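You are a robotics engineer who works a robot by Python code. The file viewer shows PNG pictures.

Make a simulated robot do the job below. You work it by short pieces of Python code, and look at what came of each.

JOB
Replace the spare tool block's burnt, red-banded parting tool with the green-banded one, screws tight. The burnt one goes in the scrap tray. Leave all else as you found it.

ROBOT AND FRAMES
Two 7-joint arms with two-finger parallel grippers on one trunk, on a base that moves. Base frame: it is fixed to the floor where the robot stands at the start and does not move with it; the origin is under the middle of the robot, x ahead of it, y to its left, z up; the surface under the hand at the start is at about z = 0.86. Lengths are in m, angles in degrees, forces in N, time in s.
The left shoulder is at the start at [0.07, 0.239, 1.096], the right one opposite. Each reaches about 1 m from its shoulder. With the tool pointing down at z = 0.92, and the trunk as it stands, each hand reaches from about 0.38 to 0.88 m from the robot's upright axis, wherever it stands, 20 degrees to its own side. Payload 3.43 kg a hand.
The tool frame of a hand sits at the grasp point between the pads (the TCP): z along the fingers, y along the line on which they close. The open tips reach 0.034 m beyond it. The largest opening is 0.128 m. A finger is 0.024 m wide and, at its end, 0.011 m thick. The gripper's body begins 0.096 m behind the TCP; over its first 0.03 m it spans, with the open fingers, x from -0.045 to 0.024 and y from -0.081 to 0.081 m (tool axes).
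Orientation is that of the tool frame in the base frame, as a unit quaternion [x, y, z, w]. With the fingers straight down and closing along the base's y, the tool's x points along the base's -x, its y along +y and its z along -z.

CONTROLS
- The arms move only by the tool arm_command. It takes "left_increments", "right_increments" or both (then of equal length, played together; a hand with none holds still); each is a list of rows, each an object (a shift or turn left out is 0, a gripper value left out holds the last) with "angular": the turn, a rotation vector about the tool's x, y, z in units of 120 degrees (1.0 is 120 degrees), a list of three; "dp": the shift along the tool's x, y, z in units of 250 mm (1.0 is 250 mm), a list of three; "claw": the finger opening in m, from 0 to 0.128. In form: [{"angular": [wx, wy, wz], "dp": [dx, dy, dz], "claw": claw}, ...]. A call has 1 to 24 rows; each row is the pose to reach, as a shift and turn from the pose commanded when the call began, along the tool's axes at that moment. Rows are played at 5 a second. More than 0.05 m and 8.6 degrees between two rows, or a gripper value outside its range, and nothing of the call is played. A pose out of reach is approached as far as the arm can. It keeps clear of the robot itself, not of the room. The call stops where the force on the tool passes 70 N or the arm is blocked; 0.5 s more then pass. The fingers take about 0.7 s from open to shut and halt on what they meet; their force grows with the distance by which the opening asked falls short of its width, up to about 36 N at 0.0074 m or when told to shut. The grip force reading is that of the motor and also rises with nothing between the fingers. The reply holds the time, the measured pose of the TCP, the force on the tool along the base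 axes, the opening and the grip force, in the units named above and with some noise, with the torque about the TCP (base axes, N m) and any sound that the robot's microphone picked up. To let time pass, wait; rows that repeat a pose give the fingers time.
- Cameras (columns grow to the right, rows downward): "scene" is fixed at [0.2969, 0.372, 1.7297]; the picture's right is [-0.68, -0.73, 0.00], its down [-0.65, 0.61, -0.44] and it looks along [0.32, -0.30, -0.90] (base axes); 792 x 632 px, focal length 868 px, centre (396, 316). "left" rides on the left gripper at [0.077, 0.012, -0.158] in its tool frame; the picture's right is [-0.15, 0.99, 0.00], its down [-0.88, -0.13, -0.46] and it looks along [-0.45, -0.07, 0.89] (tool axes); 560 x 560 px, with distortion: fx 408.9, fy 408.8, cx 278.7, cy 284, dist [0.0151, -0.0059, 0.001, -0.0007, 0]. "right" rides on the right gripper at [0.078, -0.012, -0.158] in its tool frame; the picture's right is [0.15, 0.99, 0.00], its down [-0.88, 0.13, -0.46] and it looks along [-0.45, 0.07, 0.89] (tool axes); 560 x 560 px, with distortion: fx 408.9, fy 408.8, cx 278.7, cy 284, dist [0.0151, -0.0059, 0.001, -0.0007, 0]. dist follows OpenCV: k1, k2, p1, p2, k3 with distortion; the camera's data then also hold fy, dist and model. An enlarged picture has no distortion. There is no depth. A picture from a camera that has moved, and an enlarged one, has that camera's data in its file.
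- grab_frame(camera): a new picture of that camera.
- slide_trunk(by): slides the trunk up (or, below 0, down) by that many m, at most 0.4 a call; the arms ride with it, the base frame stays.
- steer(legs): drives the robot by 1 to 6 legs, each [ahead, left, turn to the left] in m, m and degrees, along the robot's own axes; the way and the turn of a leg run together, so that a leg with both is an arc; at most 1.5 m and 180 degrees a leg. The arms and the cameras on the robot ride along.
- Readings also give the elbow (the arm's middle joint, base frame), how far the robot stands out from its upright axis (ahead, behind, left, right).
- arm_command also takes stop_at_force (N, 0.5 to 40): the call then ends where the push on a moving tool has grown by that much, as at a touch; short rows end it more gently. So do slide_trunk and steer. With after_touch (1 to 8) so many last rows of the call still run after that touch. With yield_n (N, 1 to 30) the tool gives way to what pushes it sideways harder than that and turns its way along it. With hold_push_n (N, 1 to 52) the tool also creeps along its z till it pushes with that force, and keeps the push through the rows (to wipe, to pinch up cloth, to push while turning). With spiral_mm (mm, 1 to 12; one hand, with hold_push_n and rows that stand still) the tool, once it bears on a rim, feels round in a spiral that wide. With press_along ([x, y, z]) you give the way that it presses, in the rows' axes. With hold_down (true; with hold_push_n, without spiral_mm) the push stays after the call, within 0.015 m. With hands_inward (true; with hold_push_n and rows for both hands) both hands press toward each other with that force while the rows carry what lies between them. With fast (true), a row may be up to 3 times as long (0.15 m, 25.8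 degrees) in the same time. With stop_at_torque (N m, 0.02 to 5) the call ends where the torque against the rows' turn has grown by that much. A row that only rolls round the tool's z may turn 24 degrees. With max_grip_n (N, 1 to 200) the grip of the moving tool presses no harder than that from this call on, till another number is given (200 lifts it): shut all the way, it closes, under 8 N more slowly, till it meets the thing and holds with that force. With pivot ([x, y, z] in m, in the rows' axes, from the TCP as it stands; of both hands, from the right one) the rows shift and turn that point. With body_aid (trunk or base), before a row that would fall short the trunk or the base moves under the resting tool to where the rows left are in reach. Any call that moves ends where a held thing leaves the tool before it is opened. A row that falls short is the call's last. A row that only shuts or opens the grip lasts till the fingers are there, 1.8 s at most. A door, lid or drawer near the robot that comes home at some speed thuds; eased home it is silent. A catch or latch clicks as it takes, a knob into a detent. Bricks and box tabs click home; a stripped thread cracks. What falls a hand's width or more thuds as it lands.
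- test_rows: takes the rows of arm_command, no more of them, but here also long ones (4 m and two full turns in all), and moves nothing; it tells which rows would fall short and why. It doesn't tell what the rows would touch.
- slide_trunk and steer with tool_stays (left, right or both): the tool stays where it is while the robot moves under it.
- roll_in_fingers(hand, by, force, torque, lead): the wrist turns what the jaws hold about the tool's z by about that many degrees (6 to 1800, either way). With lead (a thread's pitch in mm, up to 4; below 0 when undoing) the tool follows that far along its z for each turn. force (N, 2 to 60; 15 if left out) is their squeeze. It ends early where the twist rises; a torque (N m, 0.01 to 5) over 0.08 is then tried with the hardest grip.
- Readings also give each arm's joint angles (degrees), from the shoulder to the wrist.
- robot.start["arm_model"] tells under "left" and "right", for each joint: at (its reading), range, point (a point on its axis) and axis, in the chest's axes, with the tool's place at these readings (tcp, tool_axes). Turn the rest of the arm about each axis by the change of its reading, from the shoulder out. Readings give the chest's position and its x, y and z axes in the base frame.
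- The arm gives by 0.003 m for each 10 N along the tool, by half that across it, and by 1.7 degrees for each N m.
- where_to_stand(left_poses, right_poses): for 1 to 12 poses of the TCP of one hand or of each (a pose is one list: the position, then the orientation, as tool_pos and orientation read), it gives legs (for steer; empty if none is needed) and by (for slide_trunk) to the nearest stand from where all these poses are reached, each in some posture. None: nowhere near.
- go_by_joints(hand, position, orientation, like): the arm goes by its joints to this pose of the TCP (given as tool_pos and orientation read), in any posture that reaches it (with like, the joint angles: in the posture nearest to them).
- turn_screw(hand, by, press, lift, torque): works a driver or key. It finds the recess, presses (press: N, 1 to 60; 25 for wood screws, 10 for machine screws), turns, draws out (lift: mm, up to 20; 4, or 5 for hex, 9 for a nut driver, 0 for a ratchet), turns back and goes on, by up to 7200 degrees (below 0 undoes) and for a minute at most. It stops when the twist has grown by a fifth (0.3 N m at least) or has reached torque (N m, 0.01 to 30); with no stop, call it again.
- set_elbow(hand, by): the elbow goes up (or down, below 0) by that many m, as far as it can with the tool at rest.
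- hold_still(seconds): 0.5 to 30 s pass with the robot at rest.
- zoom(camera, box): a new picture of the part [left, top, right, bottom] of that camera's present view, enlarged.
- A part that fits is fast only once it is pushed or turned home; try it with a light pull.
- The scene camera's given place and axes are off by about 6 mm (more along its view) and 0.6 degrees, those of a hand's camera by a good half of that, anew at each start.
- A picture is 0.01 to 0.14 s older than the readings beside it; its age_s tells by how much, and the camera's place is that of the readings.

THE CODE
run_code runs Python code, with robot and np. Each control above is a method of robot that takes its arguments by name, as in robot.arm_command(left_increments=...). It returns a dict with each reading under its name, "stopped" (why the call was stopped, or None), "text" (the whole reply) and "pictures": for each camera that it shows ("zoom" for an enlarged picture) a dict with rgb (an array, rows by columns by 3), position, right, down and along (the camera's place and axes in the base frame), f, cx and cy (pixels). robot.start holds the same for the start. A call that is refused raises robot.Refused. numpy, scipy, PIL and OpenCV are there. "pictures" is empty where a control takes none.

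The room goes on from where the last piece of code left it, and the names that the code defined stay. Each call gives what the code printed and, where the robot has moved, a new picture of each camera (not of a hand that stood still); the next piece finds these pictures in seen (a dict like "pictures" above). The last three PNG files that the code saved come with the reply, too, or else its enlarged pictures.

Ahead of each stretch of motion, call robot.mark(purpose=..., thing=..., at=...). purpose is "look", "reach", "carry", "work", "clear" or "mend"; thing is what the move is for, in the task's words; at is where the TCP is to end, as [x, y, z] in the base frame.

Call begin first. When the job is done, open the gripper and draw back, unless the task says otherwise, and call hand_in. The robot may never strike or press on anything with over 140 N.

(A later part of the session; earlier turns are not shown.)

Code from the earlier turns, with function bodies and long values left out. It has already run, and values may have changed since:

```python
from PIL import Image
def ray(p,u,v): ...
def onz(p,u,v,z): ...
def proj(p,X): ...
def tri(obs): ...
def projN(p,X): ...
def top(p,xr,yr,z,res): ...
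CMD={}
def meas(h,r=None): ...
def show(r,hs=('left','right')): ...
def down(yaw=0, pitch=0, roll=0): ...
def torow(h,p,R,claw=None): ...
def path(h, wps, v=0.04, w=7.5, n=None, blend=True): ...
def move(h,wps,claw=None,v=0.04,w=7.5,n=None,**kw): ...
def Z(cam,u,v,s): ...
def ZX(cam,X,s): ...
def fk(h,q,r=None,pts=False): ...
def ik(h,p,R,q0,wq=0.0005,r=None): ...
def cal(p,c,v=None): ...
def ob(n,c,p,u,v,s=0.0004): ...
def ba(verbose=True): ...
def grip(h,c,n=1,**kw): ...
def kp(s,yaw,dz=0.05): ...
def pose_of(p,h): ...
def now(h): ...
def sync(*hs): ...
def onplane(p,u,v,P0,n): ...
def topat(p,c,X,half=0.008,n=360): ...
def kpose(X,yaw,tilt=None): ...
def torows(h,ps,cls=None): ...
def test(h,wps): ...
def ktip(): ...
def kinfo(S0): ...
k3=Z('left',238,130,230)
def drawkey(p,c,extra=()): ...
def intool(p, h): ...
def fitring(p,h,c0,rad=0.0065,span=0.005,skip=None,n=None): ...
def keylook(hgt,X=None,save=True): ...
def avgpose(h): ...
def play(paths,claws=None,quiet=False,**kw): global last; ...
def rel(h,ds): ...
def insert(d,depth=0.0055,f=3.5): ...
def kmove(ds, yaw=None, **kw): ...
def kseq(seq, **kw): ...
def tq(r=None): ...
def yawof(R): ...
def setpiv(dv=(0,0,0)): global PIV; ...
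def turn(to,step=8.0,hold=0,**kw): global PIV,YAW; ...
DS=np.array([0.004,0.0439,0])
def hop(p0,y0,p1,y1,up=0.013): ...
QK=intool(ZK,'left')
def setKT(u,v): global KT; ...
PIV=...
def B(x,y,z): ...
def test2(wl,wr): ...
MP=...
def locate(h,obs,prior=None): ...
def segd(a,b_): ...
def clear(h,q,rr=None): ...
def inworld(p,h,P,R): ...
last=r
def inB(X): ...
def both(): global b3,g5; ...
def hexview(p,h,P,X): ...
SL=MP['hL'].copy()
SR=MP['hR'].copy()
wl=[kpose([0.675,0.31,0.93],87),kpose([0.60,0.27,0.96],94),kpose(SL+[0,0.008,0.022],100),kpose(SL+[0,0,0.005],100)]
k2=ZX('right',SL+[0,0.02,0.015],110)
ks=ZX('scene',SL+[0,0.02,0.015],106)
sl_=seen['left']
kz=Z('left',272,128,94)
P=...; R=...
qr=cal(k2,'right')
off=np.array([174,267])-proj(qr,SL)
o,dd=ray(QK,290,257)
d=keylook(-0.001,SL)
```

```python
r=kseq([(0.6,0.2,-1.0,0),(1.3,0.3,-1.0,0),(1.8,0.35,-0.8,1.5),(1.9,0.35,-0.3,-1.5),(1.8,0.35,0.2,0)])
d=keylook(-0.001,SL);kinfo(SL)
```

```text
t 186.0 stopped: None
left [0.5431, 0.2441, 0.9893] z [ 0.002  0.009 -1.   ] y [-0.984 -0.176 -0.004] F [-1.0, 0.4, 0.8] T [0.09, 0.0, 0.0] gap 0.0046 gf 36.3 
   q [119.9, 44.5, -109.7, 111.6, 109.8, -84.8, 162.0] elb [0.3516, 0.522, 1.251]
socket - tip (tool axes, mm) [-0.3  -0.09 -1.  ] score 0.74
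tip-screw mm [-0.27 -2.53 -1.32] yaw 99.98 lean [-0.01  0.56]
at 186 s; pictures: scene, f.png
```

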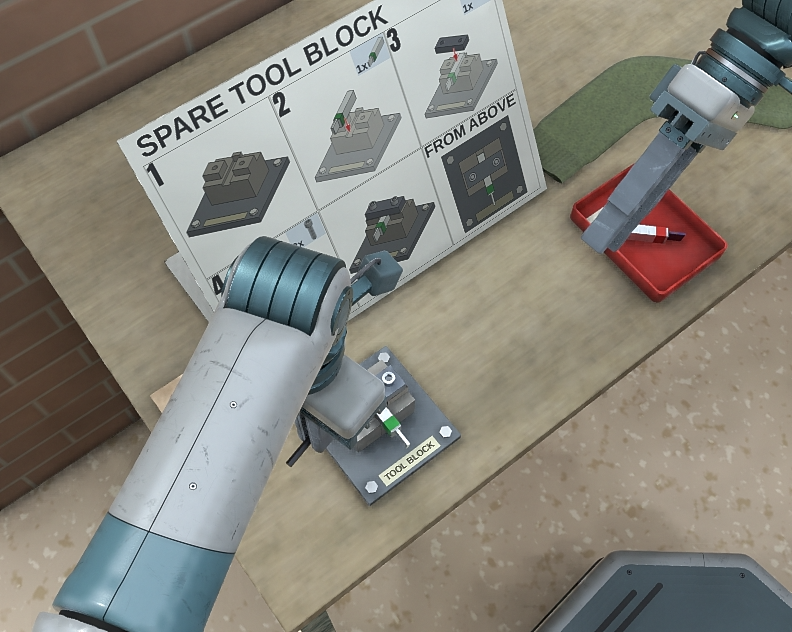

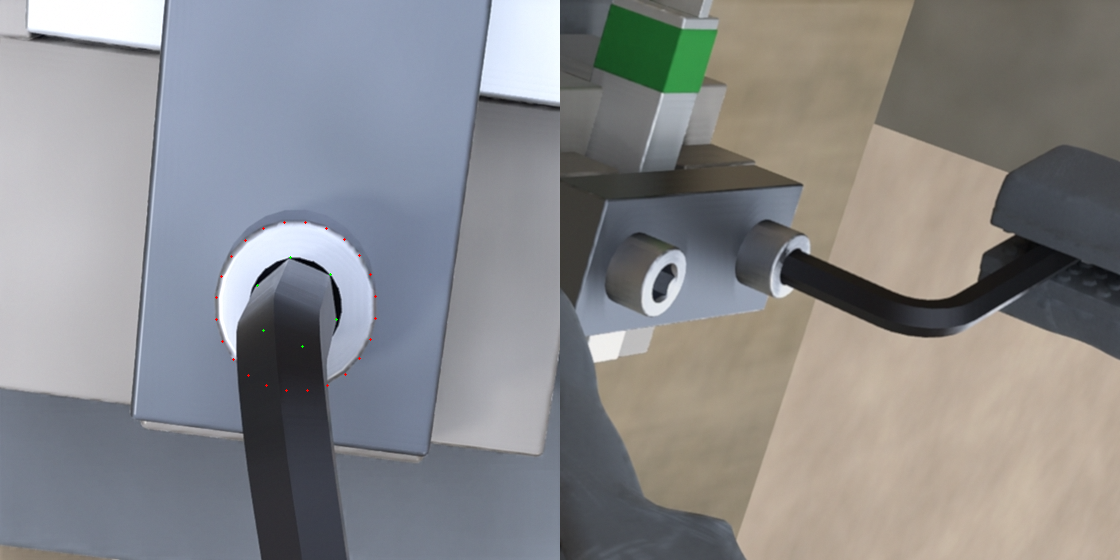

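```python
r=kseq([(-0.3,0.1,1.1,0),(-0.3,0.1,2.2,0),(-0.3,0.1,3.3,0)])
if r['left_wrist_force'][2]<6:
    YAW=100.0;setpiv()
    r=turn(-40,stop_at_torque=0.5)
    if not r['stopped'] and np.linalg.norm(r['left_wrist_force'])<9:
        F=np.array(r['left_wrist_force']);PIV=PIV+np.array([F[0],F[1],F[2]-2.0])*0.0002
        r=turn(-172,stop_at_torque=0.5)
d=keylook(-0.0045,SL);kinfo(SL)
```

```text
t 187.0 stopped: None
left [0.5423, 0.2439, 0.986] z [ 0.003  0.003 -1.   ] y [-0.985 -0.175 -0.003] F [-0.1, 0.5, 0.3] T [0.02, 0.04, 0.01] gap 0.0046 gf 36.8 
   q [119.6, 44.9, -109.7, 112.0, 109.4, -84.3, 162.0] elb [0.3532, 0.5259, 1.2463]
t 191.2 None cmd yaw -40.0 lag 0.2 lean [0.  0.4] F [0.1, 1.8, -0.9] Ttcp [0.06, -0.05, -0.04] Ttip [-0.   -0.01  0.03] gap 0.0045
t 195.1 None cmd yaw -172.0 lag 0.0 lean [0.7 0.1] F [3.8, 0.6, 1.2] Ttcp [-0.02, -0.26, 0.01] Ttip [-0.06  0.    0.  ] gap 0.0046
socket - tip (tool axes, mm) [ 0.07 -0.25 -4.5 ] score 0.68
tip-screw mm [-0.67 -1.06 -5.97] yaw -172.08 lean [0.65 0.19]
at 195 s; pictures: scene, left, f.png
```

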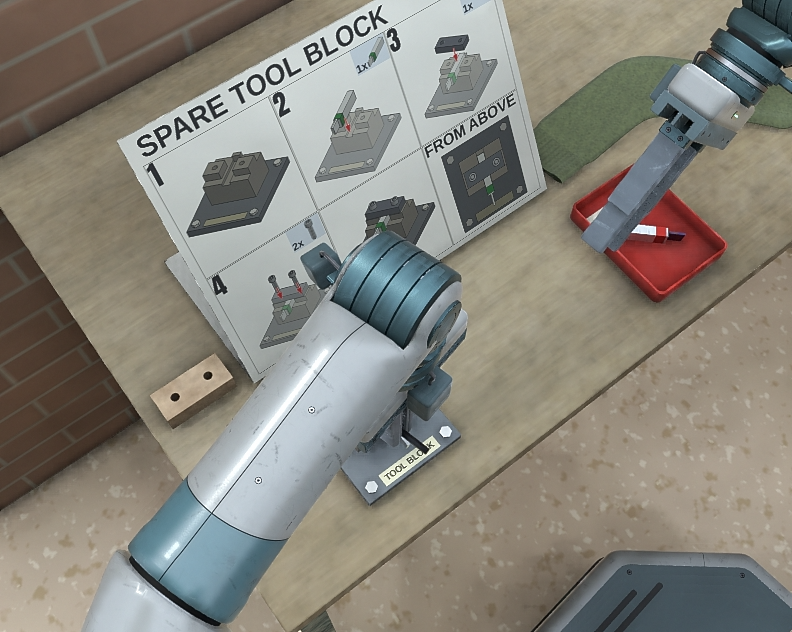

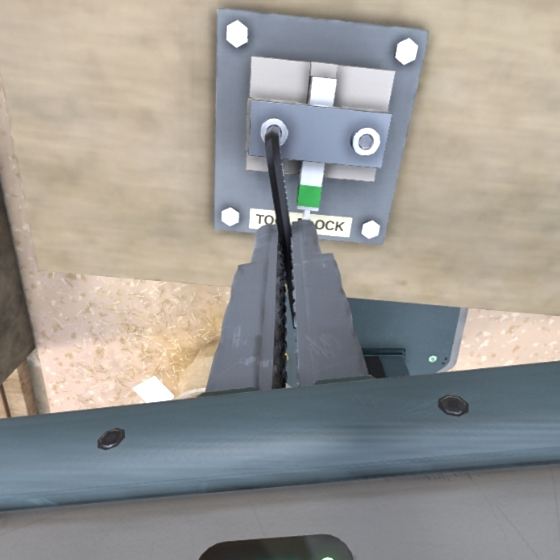

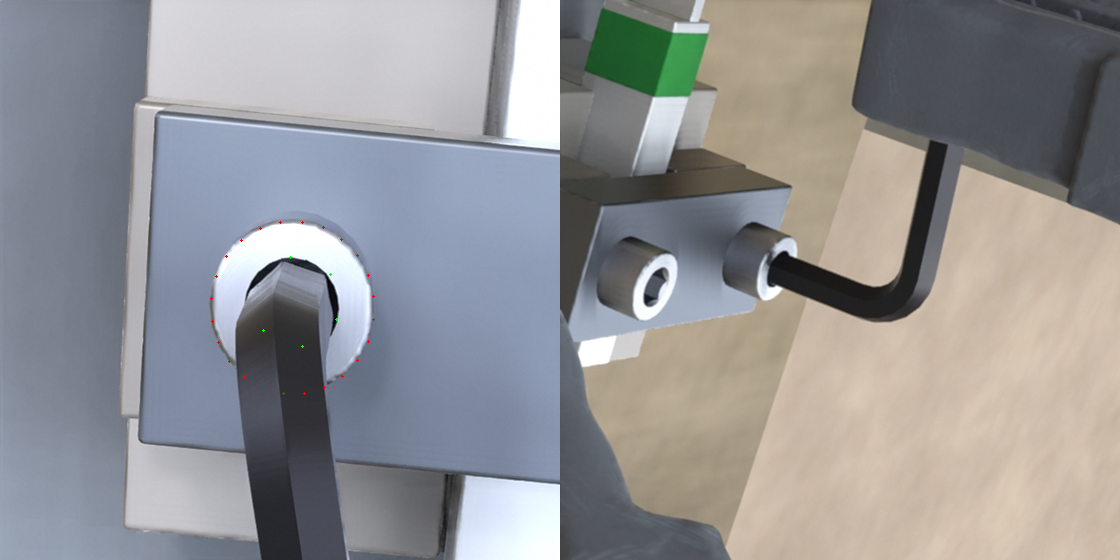

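```python
m1=Z('left',320,135,240)
Image.fromarray(m1['rgb']).resize((1120,1120),Image.BICUBIC).save('z1.png')
m2=Z('right',345,225,94);Image.fromarray(m2['rgb']).resize((1120,1120),Image.BICUBIC).save('z2.png')
```

```text
at 195 s; pictures: z1.png, z2.png
```

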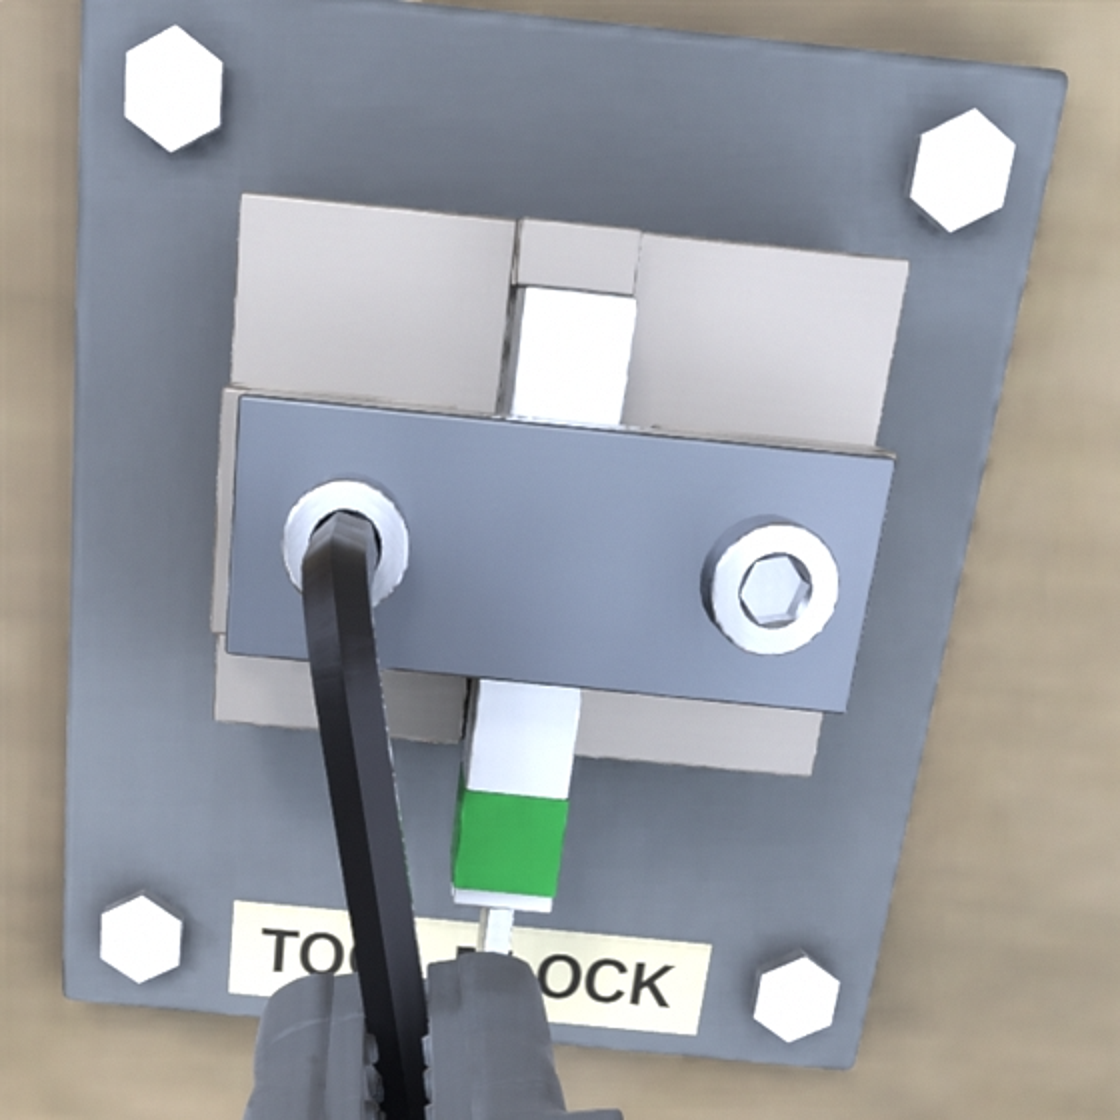

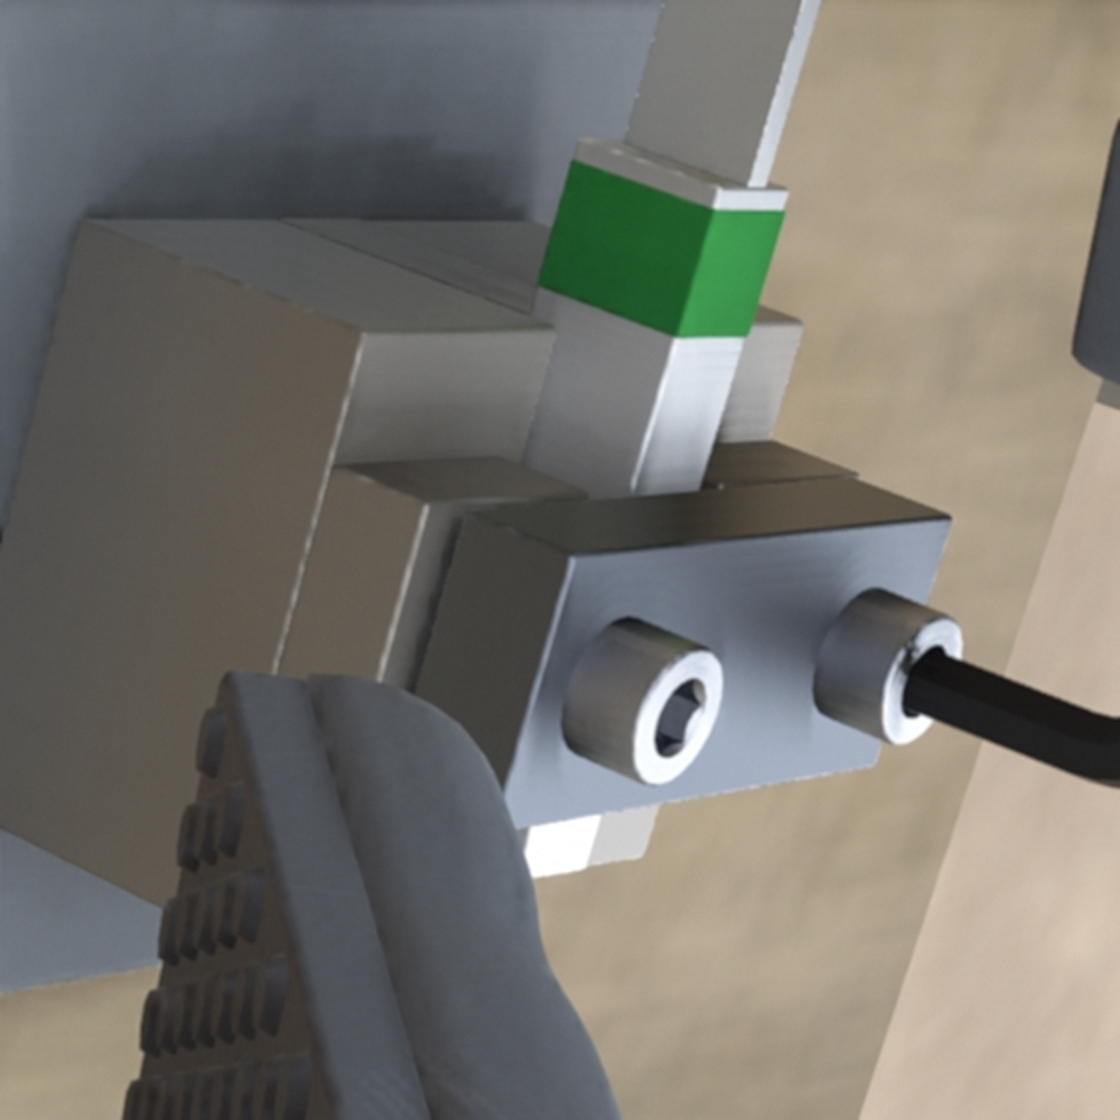

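```python
H=lambda u,v:(u/2,v/2)
PM=locate('left',[(m1,MP['hR'],*H(776,589)),(m1,MP['hL']-[0,0,0.001],*H(346,546)),(m1,MP['BL'],*H(173,89)),(m1,MP['BR'],*H(963,170)),(m1,MP['FL'],*H(141,938)),(m1,MP['FR'],*H(797,999))])
q=inworld(m1,'left',*PM);print('bar',[inB(onz(q,*H(*uv),0.928)) for uv in((241,395),(894,459),(845,713),(226,653))],'tool',[inB(onz(q,*H(*uv),0.916)) for uv in((527,288),(636,298),(455,902),(550,912))])
P0_=locate('left',[(k3,MP['hR']-[0,0,0.001],*H(765,523)),(k3,MP['hL']-[0,0,0.001],*H(339,584)),(k3,MP['BL'],*H(148,173)),(k3,MP['FL'],*H(347,1003)),(k3,MP['FR'],*H(1007,921))],pose_of(k3,'left'))
q=inworld(k3,'left',*P0_);print('bar0',[inB(onz(q,*H(*uv),0.928)) for uv in((218,461),(864,365),(890,627),(275,713))],'tool0',[inB(onz(q,*H(*uv),0.916)) for uv in((474,290),(584,275),(581,906),(678,895))])
PIV=PIV+[0.0006,0,-0.0003]
for y in(-184,-190,-196,-202):
    r=turn(y,step=4,hold=1)
    if abs(tq()[2])>0.3: break
d=keylook(-0.0045,SL)
```

```text
hand in block frame mm [-50.9  10.3 983.9] yaw -171.99 lean [0.62 0.39] res [ 0.1 -0.1  0.2 -0.  -0.  -0.1 -0.2  0.  -0.1  0.2 -0.1 -0.1]
bar [array([ 12.7,  34.3, 928. ]), array([ 12.7, -33.5, 928. ]), array([-13.2, -33.6, 928. ]), array([-13. ,  34.4, 928. ])] tool [array([ 25.1,   5.6, 916. ]), array([ 25.2,  -6. , 916. ]), array([-41.6,   5.8, 916. ]), array([-41.8,  -5.8, 916. ])]
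hand in block frame mm [-54.3 -18.9 994.8] yaw 175.21 lean [-0.21  0.18] res [ 0.1 -0.   0.3 -0.  -0.1  0.  -0.2  0.2 -0.1 -0.2]
bar0 [array([ 12.7,  33.8, 928. ]), array([ 12.7, -33.7, 928. ]), array([-13. , -33.7, 928. ]), array([-13. ,  34.1, 928. ])] tool0 [array([ 24.9,   5.8, 916. ]), array([ 24.7,  -5.9, 916. ]), array([-42. ,   6.1, 916. ]), array([-42.2,  -5.7, 916. ])]
t 196.3 None cmd yaw -184.0 lag 0.2 lean [0.2 0. ] F [-2.4, 0.0, 4.1] Ttcp [-0.06, -0.07, 0.0] Ttip [-0.04  0.01  0.01] gap 0.0046
t 197.2 None cmd yaw -190.0 lag 0.1 lean [ 0.3 -0.2] F [-1.5, -0.3, 1.9] Ttcp [-0.05, -0.12, -0.02] Ttip [-0.02 -0.1   0.01] gap 0.0046
t 198.2 None cmd yaw -196.0 lag -0.1 lean [ 0.  -0.1] F [-0.9, 0.8, 2.5] Ttcp [0.0, -0.12, 0.02] Ttip [-0.01 -0.04 -0.01] gap 0.0046
t 199.3 None cmd yaw -202.0 lag 0.2 lean [ 0.2 -0.2] F [-1.7, -0.8, 2.5] Ttcp [-0.05, 0.03, -0.03] Ttip [0.04 0.06 0.04] gap 0.0046
socket - tip (tool axes, mm) [ 0.01 -0.27 -4.5 ] score 0.76
at 199 s; pictures: scene, left, f.png
```

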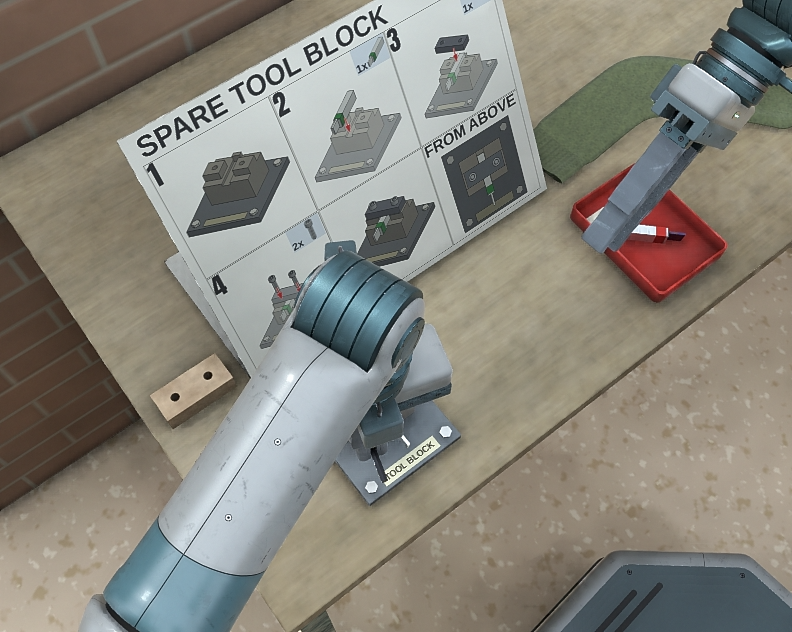

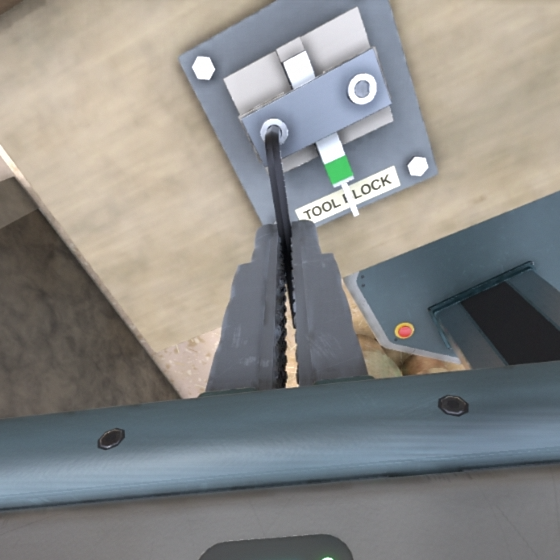

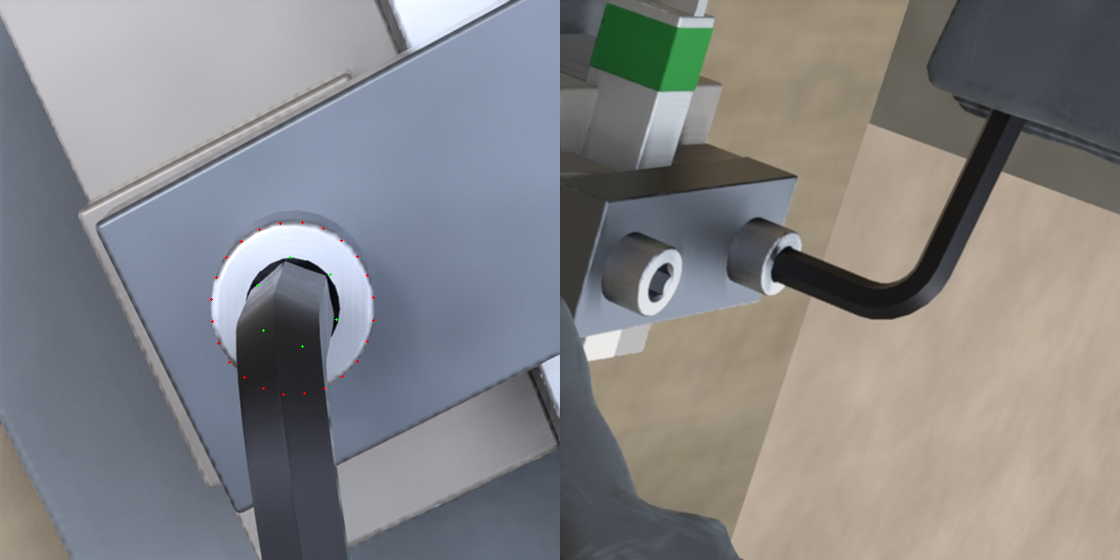

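```python
PIVL=PIV.copy();YL=YAW
tgt=PIV-DS+[0,0,0.0047+0.0006+0.001+0.0022]
robot.mark(purpose='carry',thing='hex key to the right screw',at=kpose(tgt,98.4)[0].tolist())
ps=hop(PIV,YAW,tgt,98.4,up=0.014)
r=play({'left':ps[:3]})
if np.linalg.norm(r['left_wrist_force'])<3:
    r=play({'left':ps[3:]});YAW=98.4
d=keylook(0.0022,SR);kinfo(SR)
```

```text
t 200.4 stopped: None
left [0.5037, 0.2126, 0.9958] z [ 0.002 -0.    -1.   ] y [-0.373 -0.928 -0.   ] F [-0.1, -0.2, -0.3] T [0.03, 0.03, 0.01] gap 0.0046 gf 36.2 
   q [100.3, 44.5, -79.9, 118.2, 104.6, -101.4, -126.8] elb [0.3843, 0.5241, 1.1594]
t 209.4 stopped: None
left [0.5403, 0.2019, 0.9933] z [ 0.003  0.    -1.   ] y [-0.989 -0.147 -0.003] F [0.2, -0.3, -0.4] T [0.02, -0.02, 0.01] gap 0.0046 gf 36.0 
   q [123.7, 38.7, -114.2, 111.5, 113.3, -79.5, 163.0] elb [0.3626, 0.4892, 1.2794]
socket - tip (tool axes, mm) [0.51 0.77 2.2 ] score 0.7
tip-screw mm [-0.6  -1.06  2.12] yaw 98.36 lean [-0.06  0.06]
at 209 s; pictures: scene, left, f.png
```

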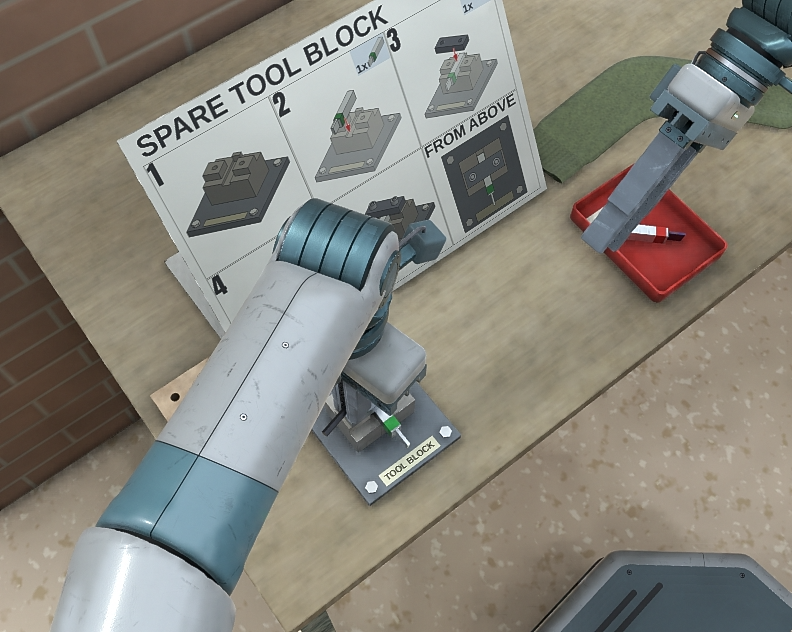

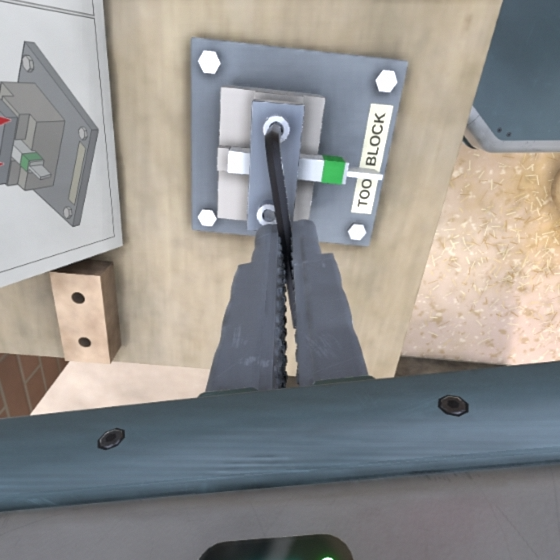

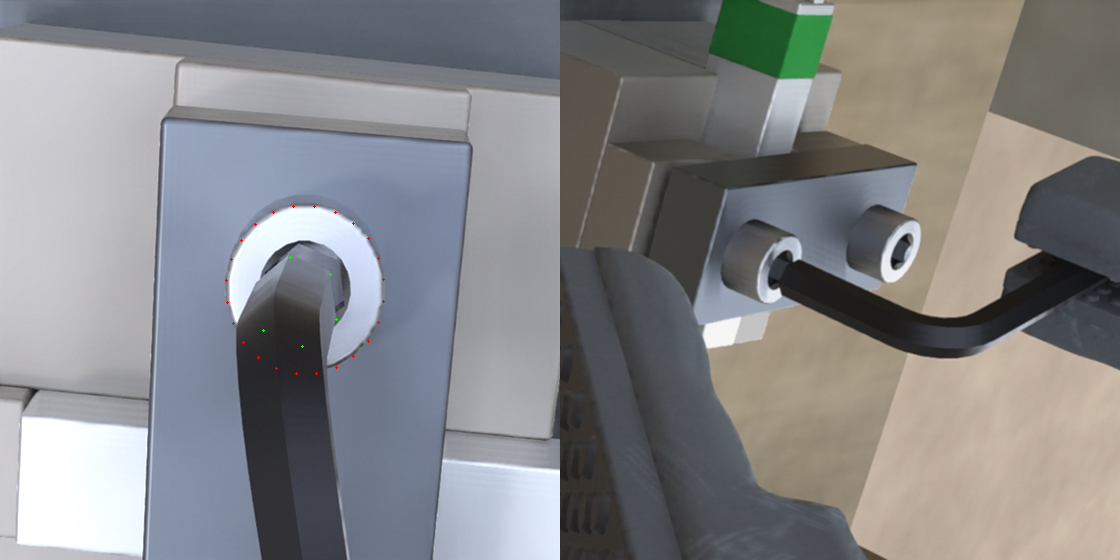

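```python
d=(d-setKT(291,255))*1000
robot.mark(purpose='work',thing='right screw',at=kpose(SR-[0,0,0.005],-185)[0].tolist())
r=kseq([(d[0],d[1],0.8,0),(d[0],d[1],1.6,0),(d[0],d[1],2.4,0),(d[0],d[1],3.0,1.5),(d[0],d[1],3.5,-2),(d[0],d[1],3.8,0)])
d=keylook(-0.001,SR);kinfo(SR)
```

```text
KT [0.0516 0.0006 0.0527]
t 211.0 stopped: None
left [0.5393, 0.2005, 0.989] z [-0.001  0.008 -1.   ] y [-0.99  -0.142 -0.001] F [-0.7, 2.6, 0.0] T [0.12, 0.0, -0.03] gap 0.0046 gf 36.0 
   q [123.3, 38.4, -114.1, 111.7, 113.0, -79.5, 163.1] elb [0.3666, 0.4907, 1.279]
socket - tip (tool axes, mm) [-0.24 -0.06 -1.  ] score 0.73
tip-screw mm [-0.92 -2.12 -0.33] yaw 98.14 lean [-0.02  0.36]
at 211 s; pictures: scene, left, f.png
```

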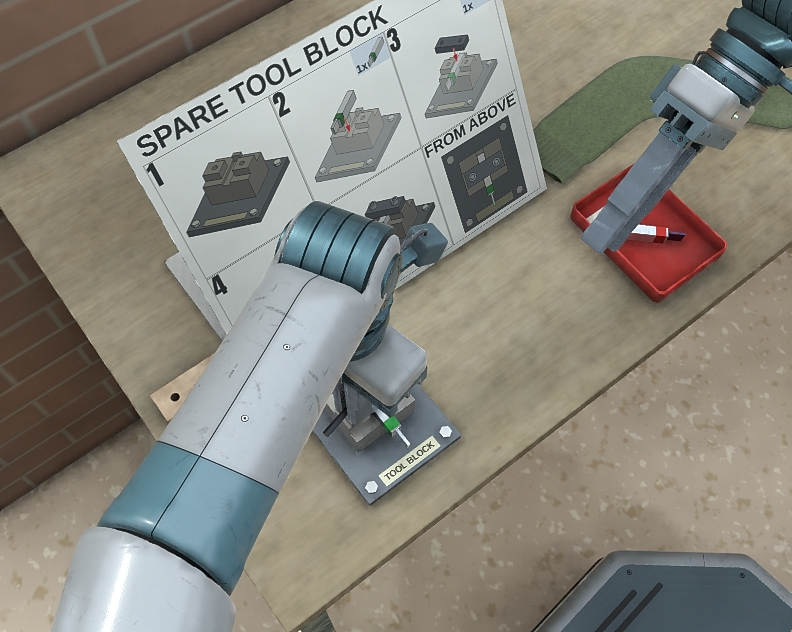

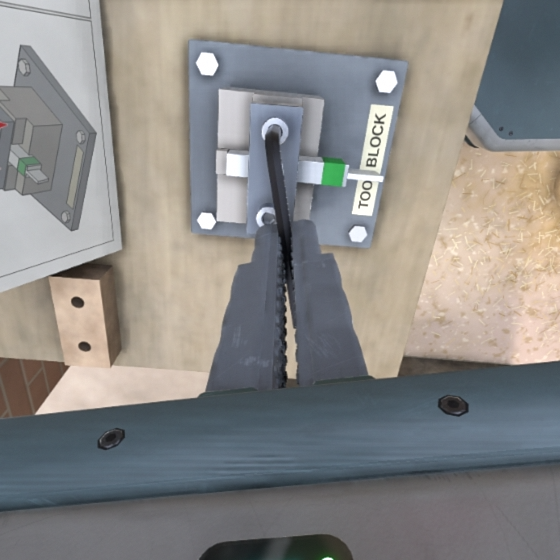

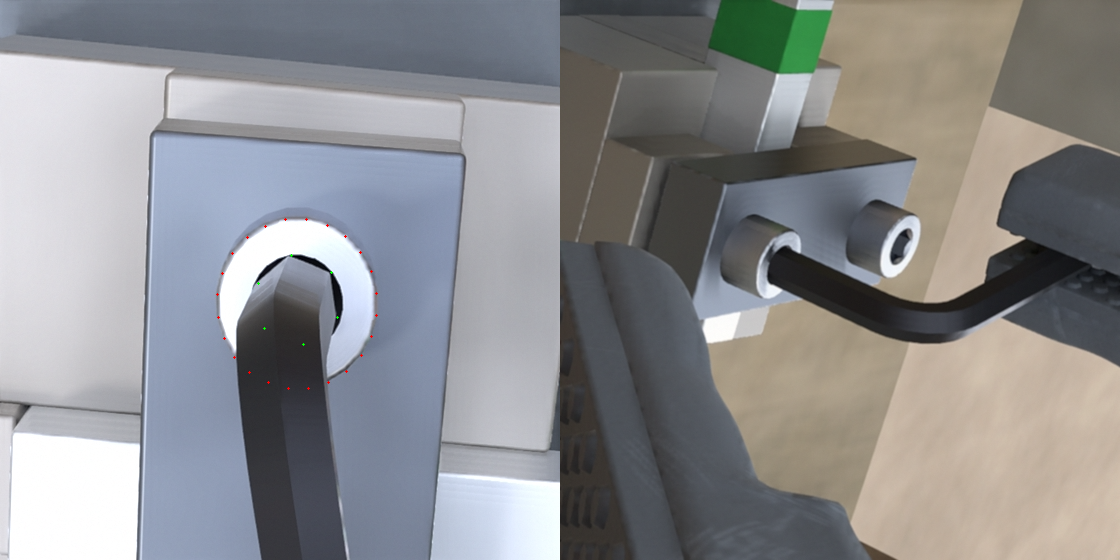

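```python
r=kseq([(-0.4,0,1.2,0),(-0.5,0,2.4,0),(-0.5,0,3.6,0)])
if r['left_wrist_force'][2]<6:
    YAW=98.4;setpiv()
    r=turn(-30,stop_at_torque=0.5)
    if not r['stopped'] and np.linalg.norm(r['left_wrist_force'])<9:
        F=np.array(r['left_wrist_force']);PIV=PIV+np.array([F[0],F[1],F[2]-2.0])*0.0002
        r=turn(-150,stop_at_torque=0.5)
    if not r['stopped']:
        for y in(-165,-180,-195,-210):
            F=np.array(r['left_wrist_force']);PIV=PIV+np.array([F[0],F[1],F[2]-2.0])*0.0001
            r=turn(y,step=5,hold=1,stop_at_torque=0.5)
            if abs(tq()[2])>0.3 or r['stopped']: break
d=keylook(-0.0045,SR);kinfo(SR)
```

```text
t 211.8 stopped: None
left [0.541, 0.2003, 0.985] z [-0.003  0.003 -1.   ] y [-0.99  -0.142  0.003] F [-1.4, 1.7, 1.8] T [-0.03, 0.08, -0.04] gap 0.0046 gf 36.3 
   q [123.0, 38.6, -114.2, 111.8, 112.7, -79.1, 163.1] elb [0.3696, 0.4909, 1.2747]
t 215.7 None cmd yaw -30.0 lag 0.0 lean [-0.  -0.1] F [1.3, 0.2, 1.8] Ttcp [0.08, 0.02, -0.05] Ttip [ 0.02  0.01 -0.01] gap 0.0046
t 219.2 None cmd yaw -150.0 lag -0.2 lean [0.4 0.3] F [-0.5, 1.3, 2.5] Ttcp [0.12, -0.04, 0.11] Ttip [-0.01  0.05  0.04] gap 0.0046
t 220.3 None cmd yaw -165.0 lag -0.2 lean [-0.2  0.1] F [-1.2, -0.1, 0.2] Ttcp [0.08, 0.06, 0.12] Ttip [0.08 0.01 0.11] gap 0.0046
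t 221.4 None cmd yaw -180.0 lag 0.2 lean [-0.  -0.2] F [-3.0, -1.2, 2.5] Ttcp [0.03, -0.01, 0.04] Ttip [ 0.09 -0.04  0.1 ] gap 0.0046
t 222.5 None cmd yaw -195.0 lag -0.2 lean [-0.2  0.1] F [-1.7, -0.4, 0.6] Ttcp [0.06, 0.07, 0.09] Ttip [0.09 0.01 0.13] gap 0.0046
t 223.6 None cmd yaw -210.0 lag -0.1 lean [-0.1 -0.1] F [-2.7, -1.2, 1.9] Ttcp [-0.02, -0.02, 0.17] Ttip [ 0.09 -0.08  0.29] gap 0.0046
socket - tip (tool axes, mm) [-0.05 -1.03 -4.5 ] score 0.8
tip-screw mm [-1.44 -2.93 -4.54] yaw 150.05 lean [-0.1  -0.18]
at 224 s; pictures: scene, left, f.png
```

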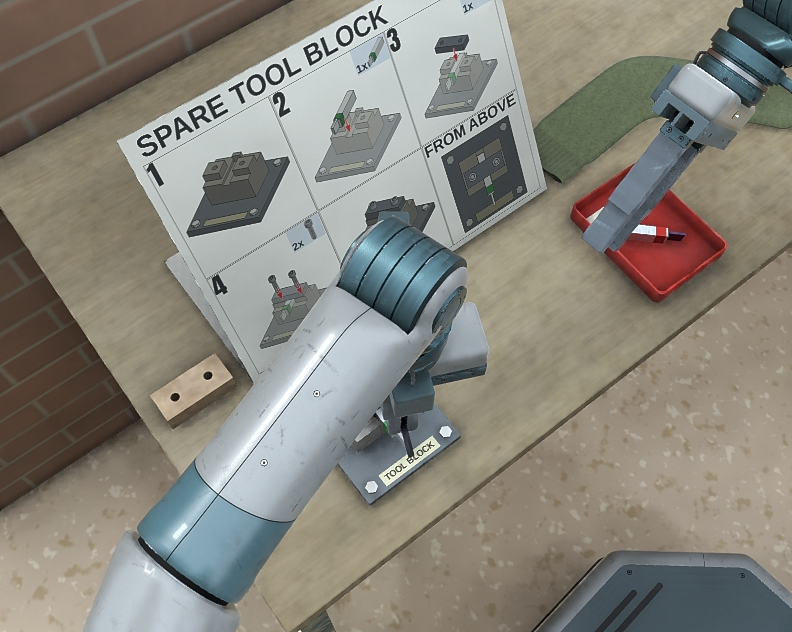

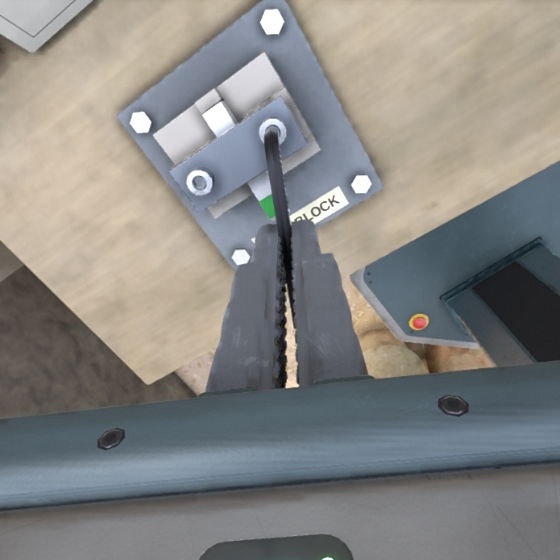

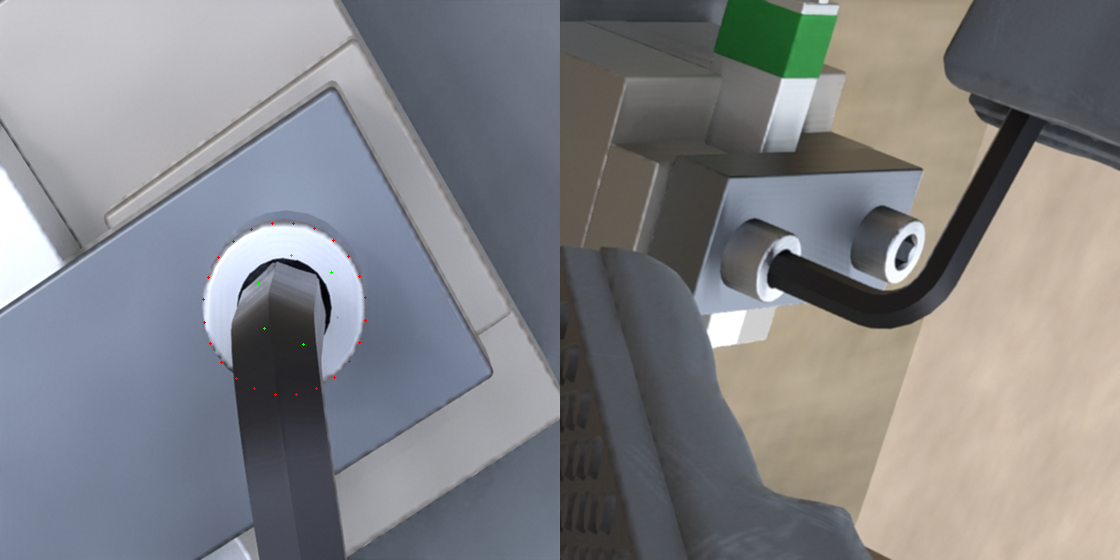

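```python
m1=robot.zoom(camera='left',box=[110,0,390,280])['pictures']['zoom']
Image.fromarray(m1['rgb']).resize((1120,1120),Image.BICUBIC).save('z1.png')
m2=Z('right',345,225,94);Image.fromarray(m2['rgb']).resize((1120,1120),Image.BICUBIC).save('z2.png')
print(last['left_joint angles'])
```

```text
[99.7, 40.0, -81.2, 118.4, 103.7, -99.4, -130.4]
at 224 s; pictures: z1.png, z2.png
```

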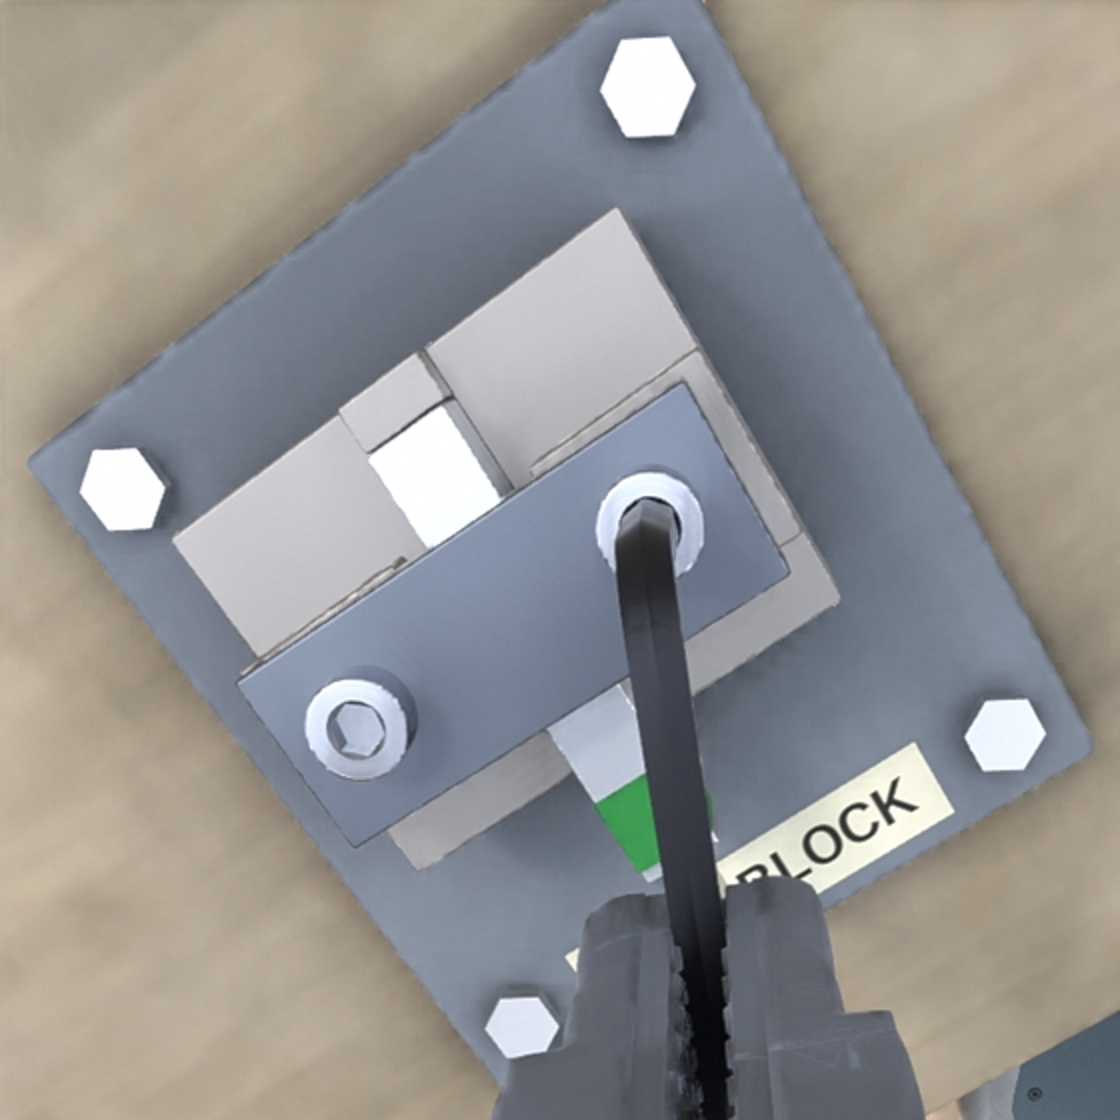

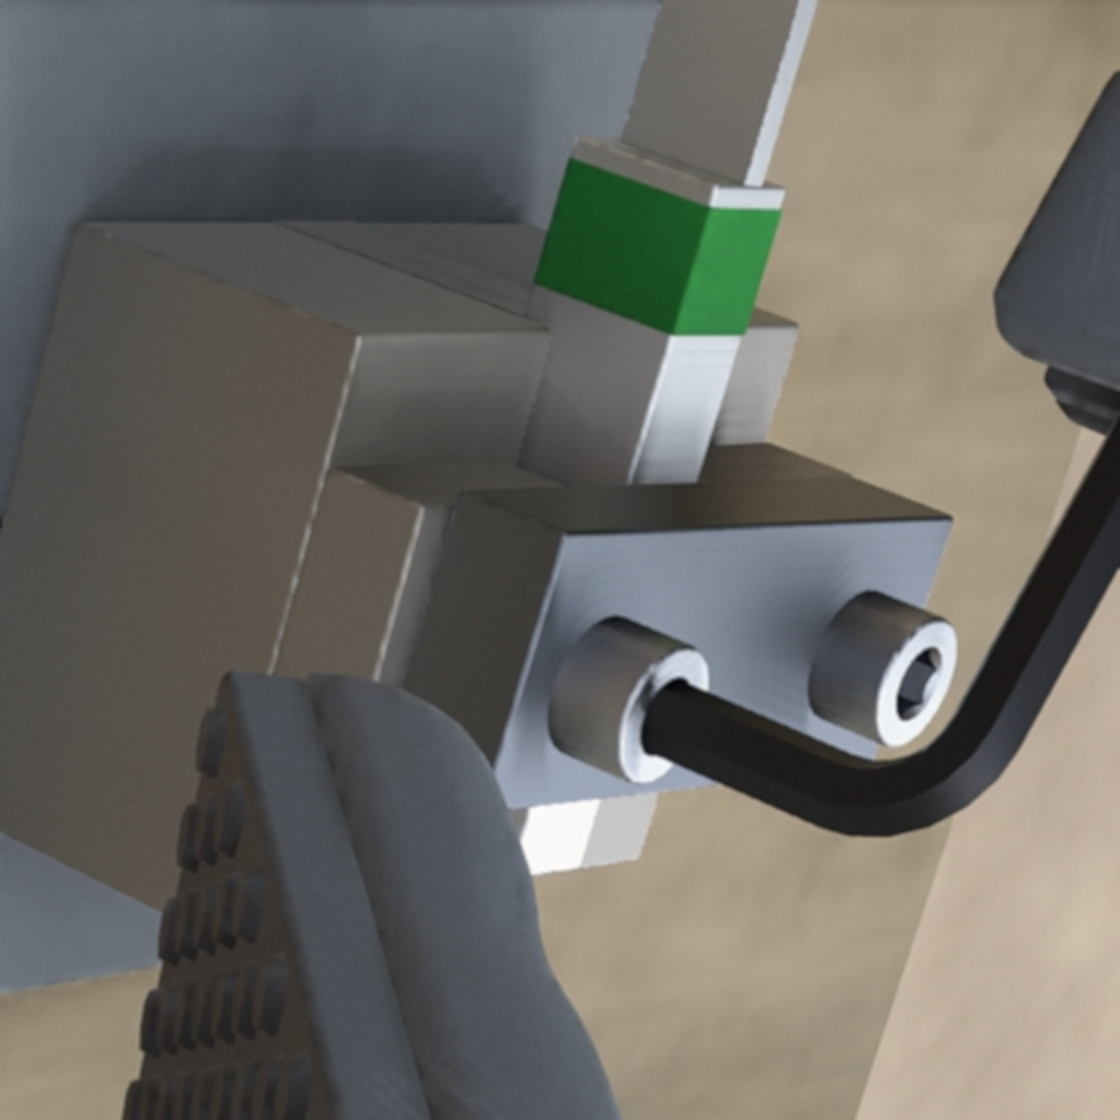

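```python
PM=locate('left',[(m1,MP['hR']-[0,0,0.001],*H(650,526)),(m1,MP['hL']-[0,0,0.001],*H(357,729)),(m1,MP['BL'],*H(122,489)),(m1,MP['BR'],*H(647,87)),(m1,MP['FL'],*H(521,1027)),(m1,MP['FR'],*H(1005,735))])
q=inworld(m1,'left',*PM);print('bar',[inB(onz(q,*H(*uv),0.928)) for uv in((237,684),(683,382),(790,573),(356,848))],'tool',[inB(onz(q,*H(*uv),0.916)) for uv in((369,456),(441,404),(647,882))])
```

```text
hand in block frame mm [-47.2  -0.7 984.4] yaw 150.11 lean [0.14 0.06] res [ 0.2  0.2  0.1 -0.1 -0.2  0.  -0.  -0.   0.   0.  -0.2 -0.1]
bar [array([ 12.2,  34. , 928. ]), array([ 11. , -33.4, 928. ]), array([-14.5, -33. , 928. ]), array([-13.3,  34.5, 928. ])] tool [array([ 25. ,   5.3, 916. ]), array([ 24.9,  -6.1, 916. ]), array([-41.7,   6.4, 916. ])]
at 224 s; pictures: none, as the robot has not moved
```

```python
for y in(-214,-218,-222,-226,-230):
    r=turn(y,step=2,hold=1)
    if abs(tq()[2])>0.6 or r['stopped']: break
d=keylook(-0.0045,SR);print(last['left_joint angles'])
```

```text
t 224.6 None cmd yaw -214.0 lag -0.3 lean [-0.  -0.1] F [-2.6, -1.3, 3.3] Ttcp [-0.03, -0.06, 0.19] Ttip [ 0.14 -0.06  0.32] gap 0.0046
t 225.6 None cmd yaw -218.0 lag -0.2 lean [ 0.  -0.1] F [-2.5, -1.1, 2.2] Ttcp [0.0, -0.04, 0.19] Ttip [ 0.13 -0.08  0.31] gap 0.0046
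t 226.5 None cmd yaw -222.0 lag -0.4 lean [-0.  -0.1] F [-2.4, -0.9, 1.8] Ttcp [-0.06, -0.09, 0.21] Ttip [ 0.05 -0.15  0.33] gap 0.0046
t 227.4 None cmd yaw -226.0 lag -0.2 lean [-0.  -0.3] F [-4.7, -2.9, 2.8] Ttcp [-0.07, -0.03, 0.14] Ttip [ 0.19 -0.18  0.42] gap 0.0046
t 228.2 None cmd yaw -230.0 lag -0.4 lean [ 0.1 -0.2] F [-1.6, -2.0, 1.3] Ttcp [0.01, 0.04, 0.25] Ttip [ 0.17 -0.    0.38] gap 0.0046
socket - tip (tool axes, mm) [-0.06 -1.01 -4.5 ] score 0.85
[97.9, 41.3, -79.2, 116.9, 102.5, -101.1, -152.7]
at 228 s; pictures: scene, left, f.png
```

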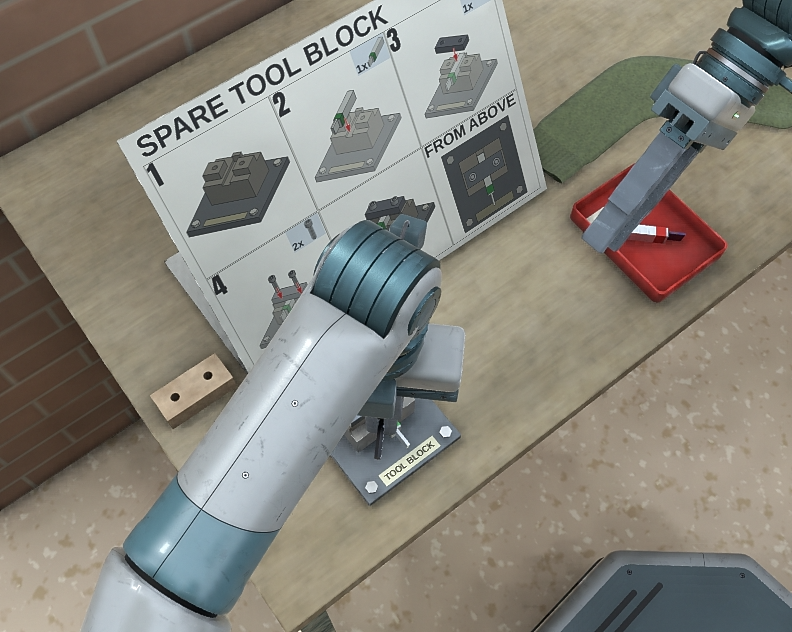

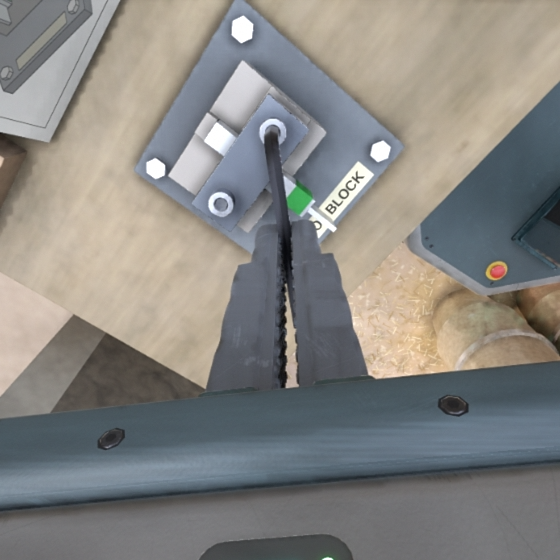

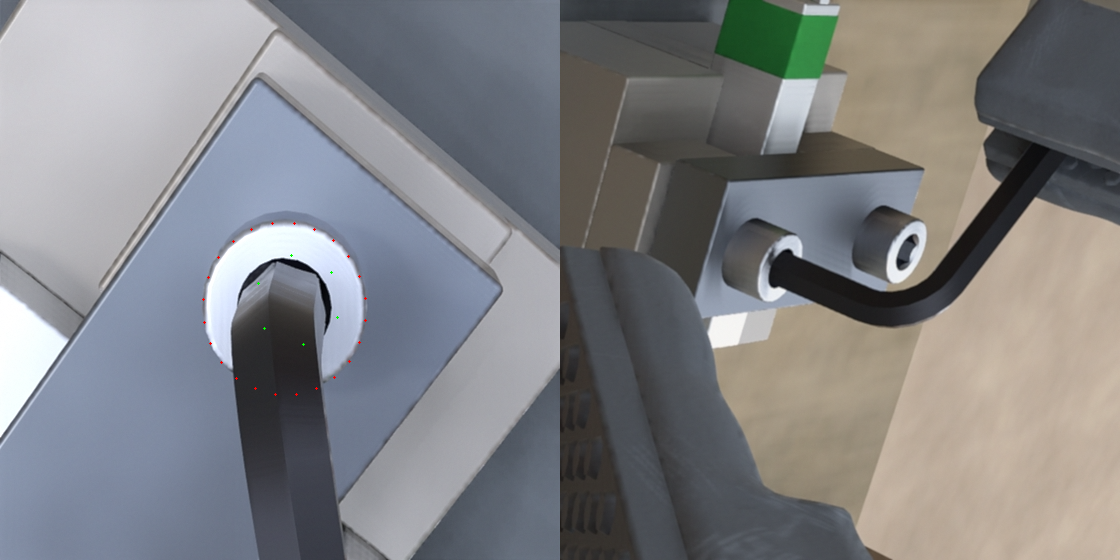

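```python
for y in(-238,-246):
    r=turn(y,step=4,hold=2)
    if abs(tq()[2])>0.9 or r['stopped']: break
d=keylook(-0.0045,SR);print(last['left_joint angles'])
xL=ZX('left',SL,94)
Image.fromarray(np.hstack([xL['rgb'],hexview(xL,'left',avgpose('left'),SL-[0,0,0.001])])).save('hex.png')
```

```text
t 229.1 None cmd yaw -238.0 lag -0.5 lean [ 0.  -0.4] F [-2.6, -2.6, 2.0] Ttcp [-0.06, -0.05, 0.23] Ttip [ 0.17 -0.13  0.41] gap 0.0046
t 229.9 None cmd yaw -246.0 lag -0.5 lean [-0.1 -0.3] F [-3.8, -4.2, 1.9] Ttcp [-0.15, -0.06, 0.25] Ttip [ 0.16 -0.22  0.52] gap 0.0046
socket - tip (tool axes, mm) [-0.12 -1.19 -4.5 ] score 0.8
[96.5, 41.6, -77.7, 114.7, 101.5, -102.5, -171.2]
at 230 s; pictures: scene, left, f.png, hex.png
```

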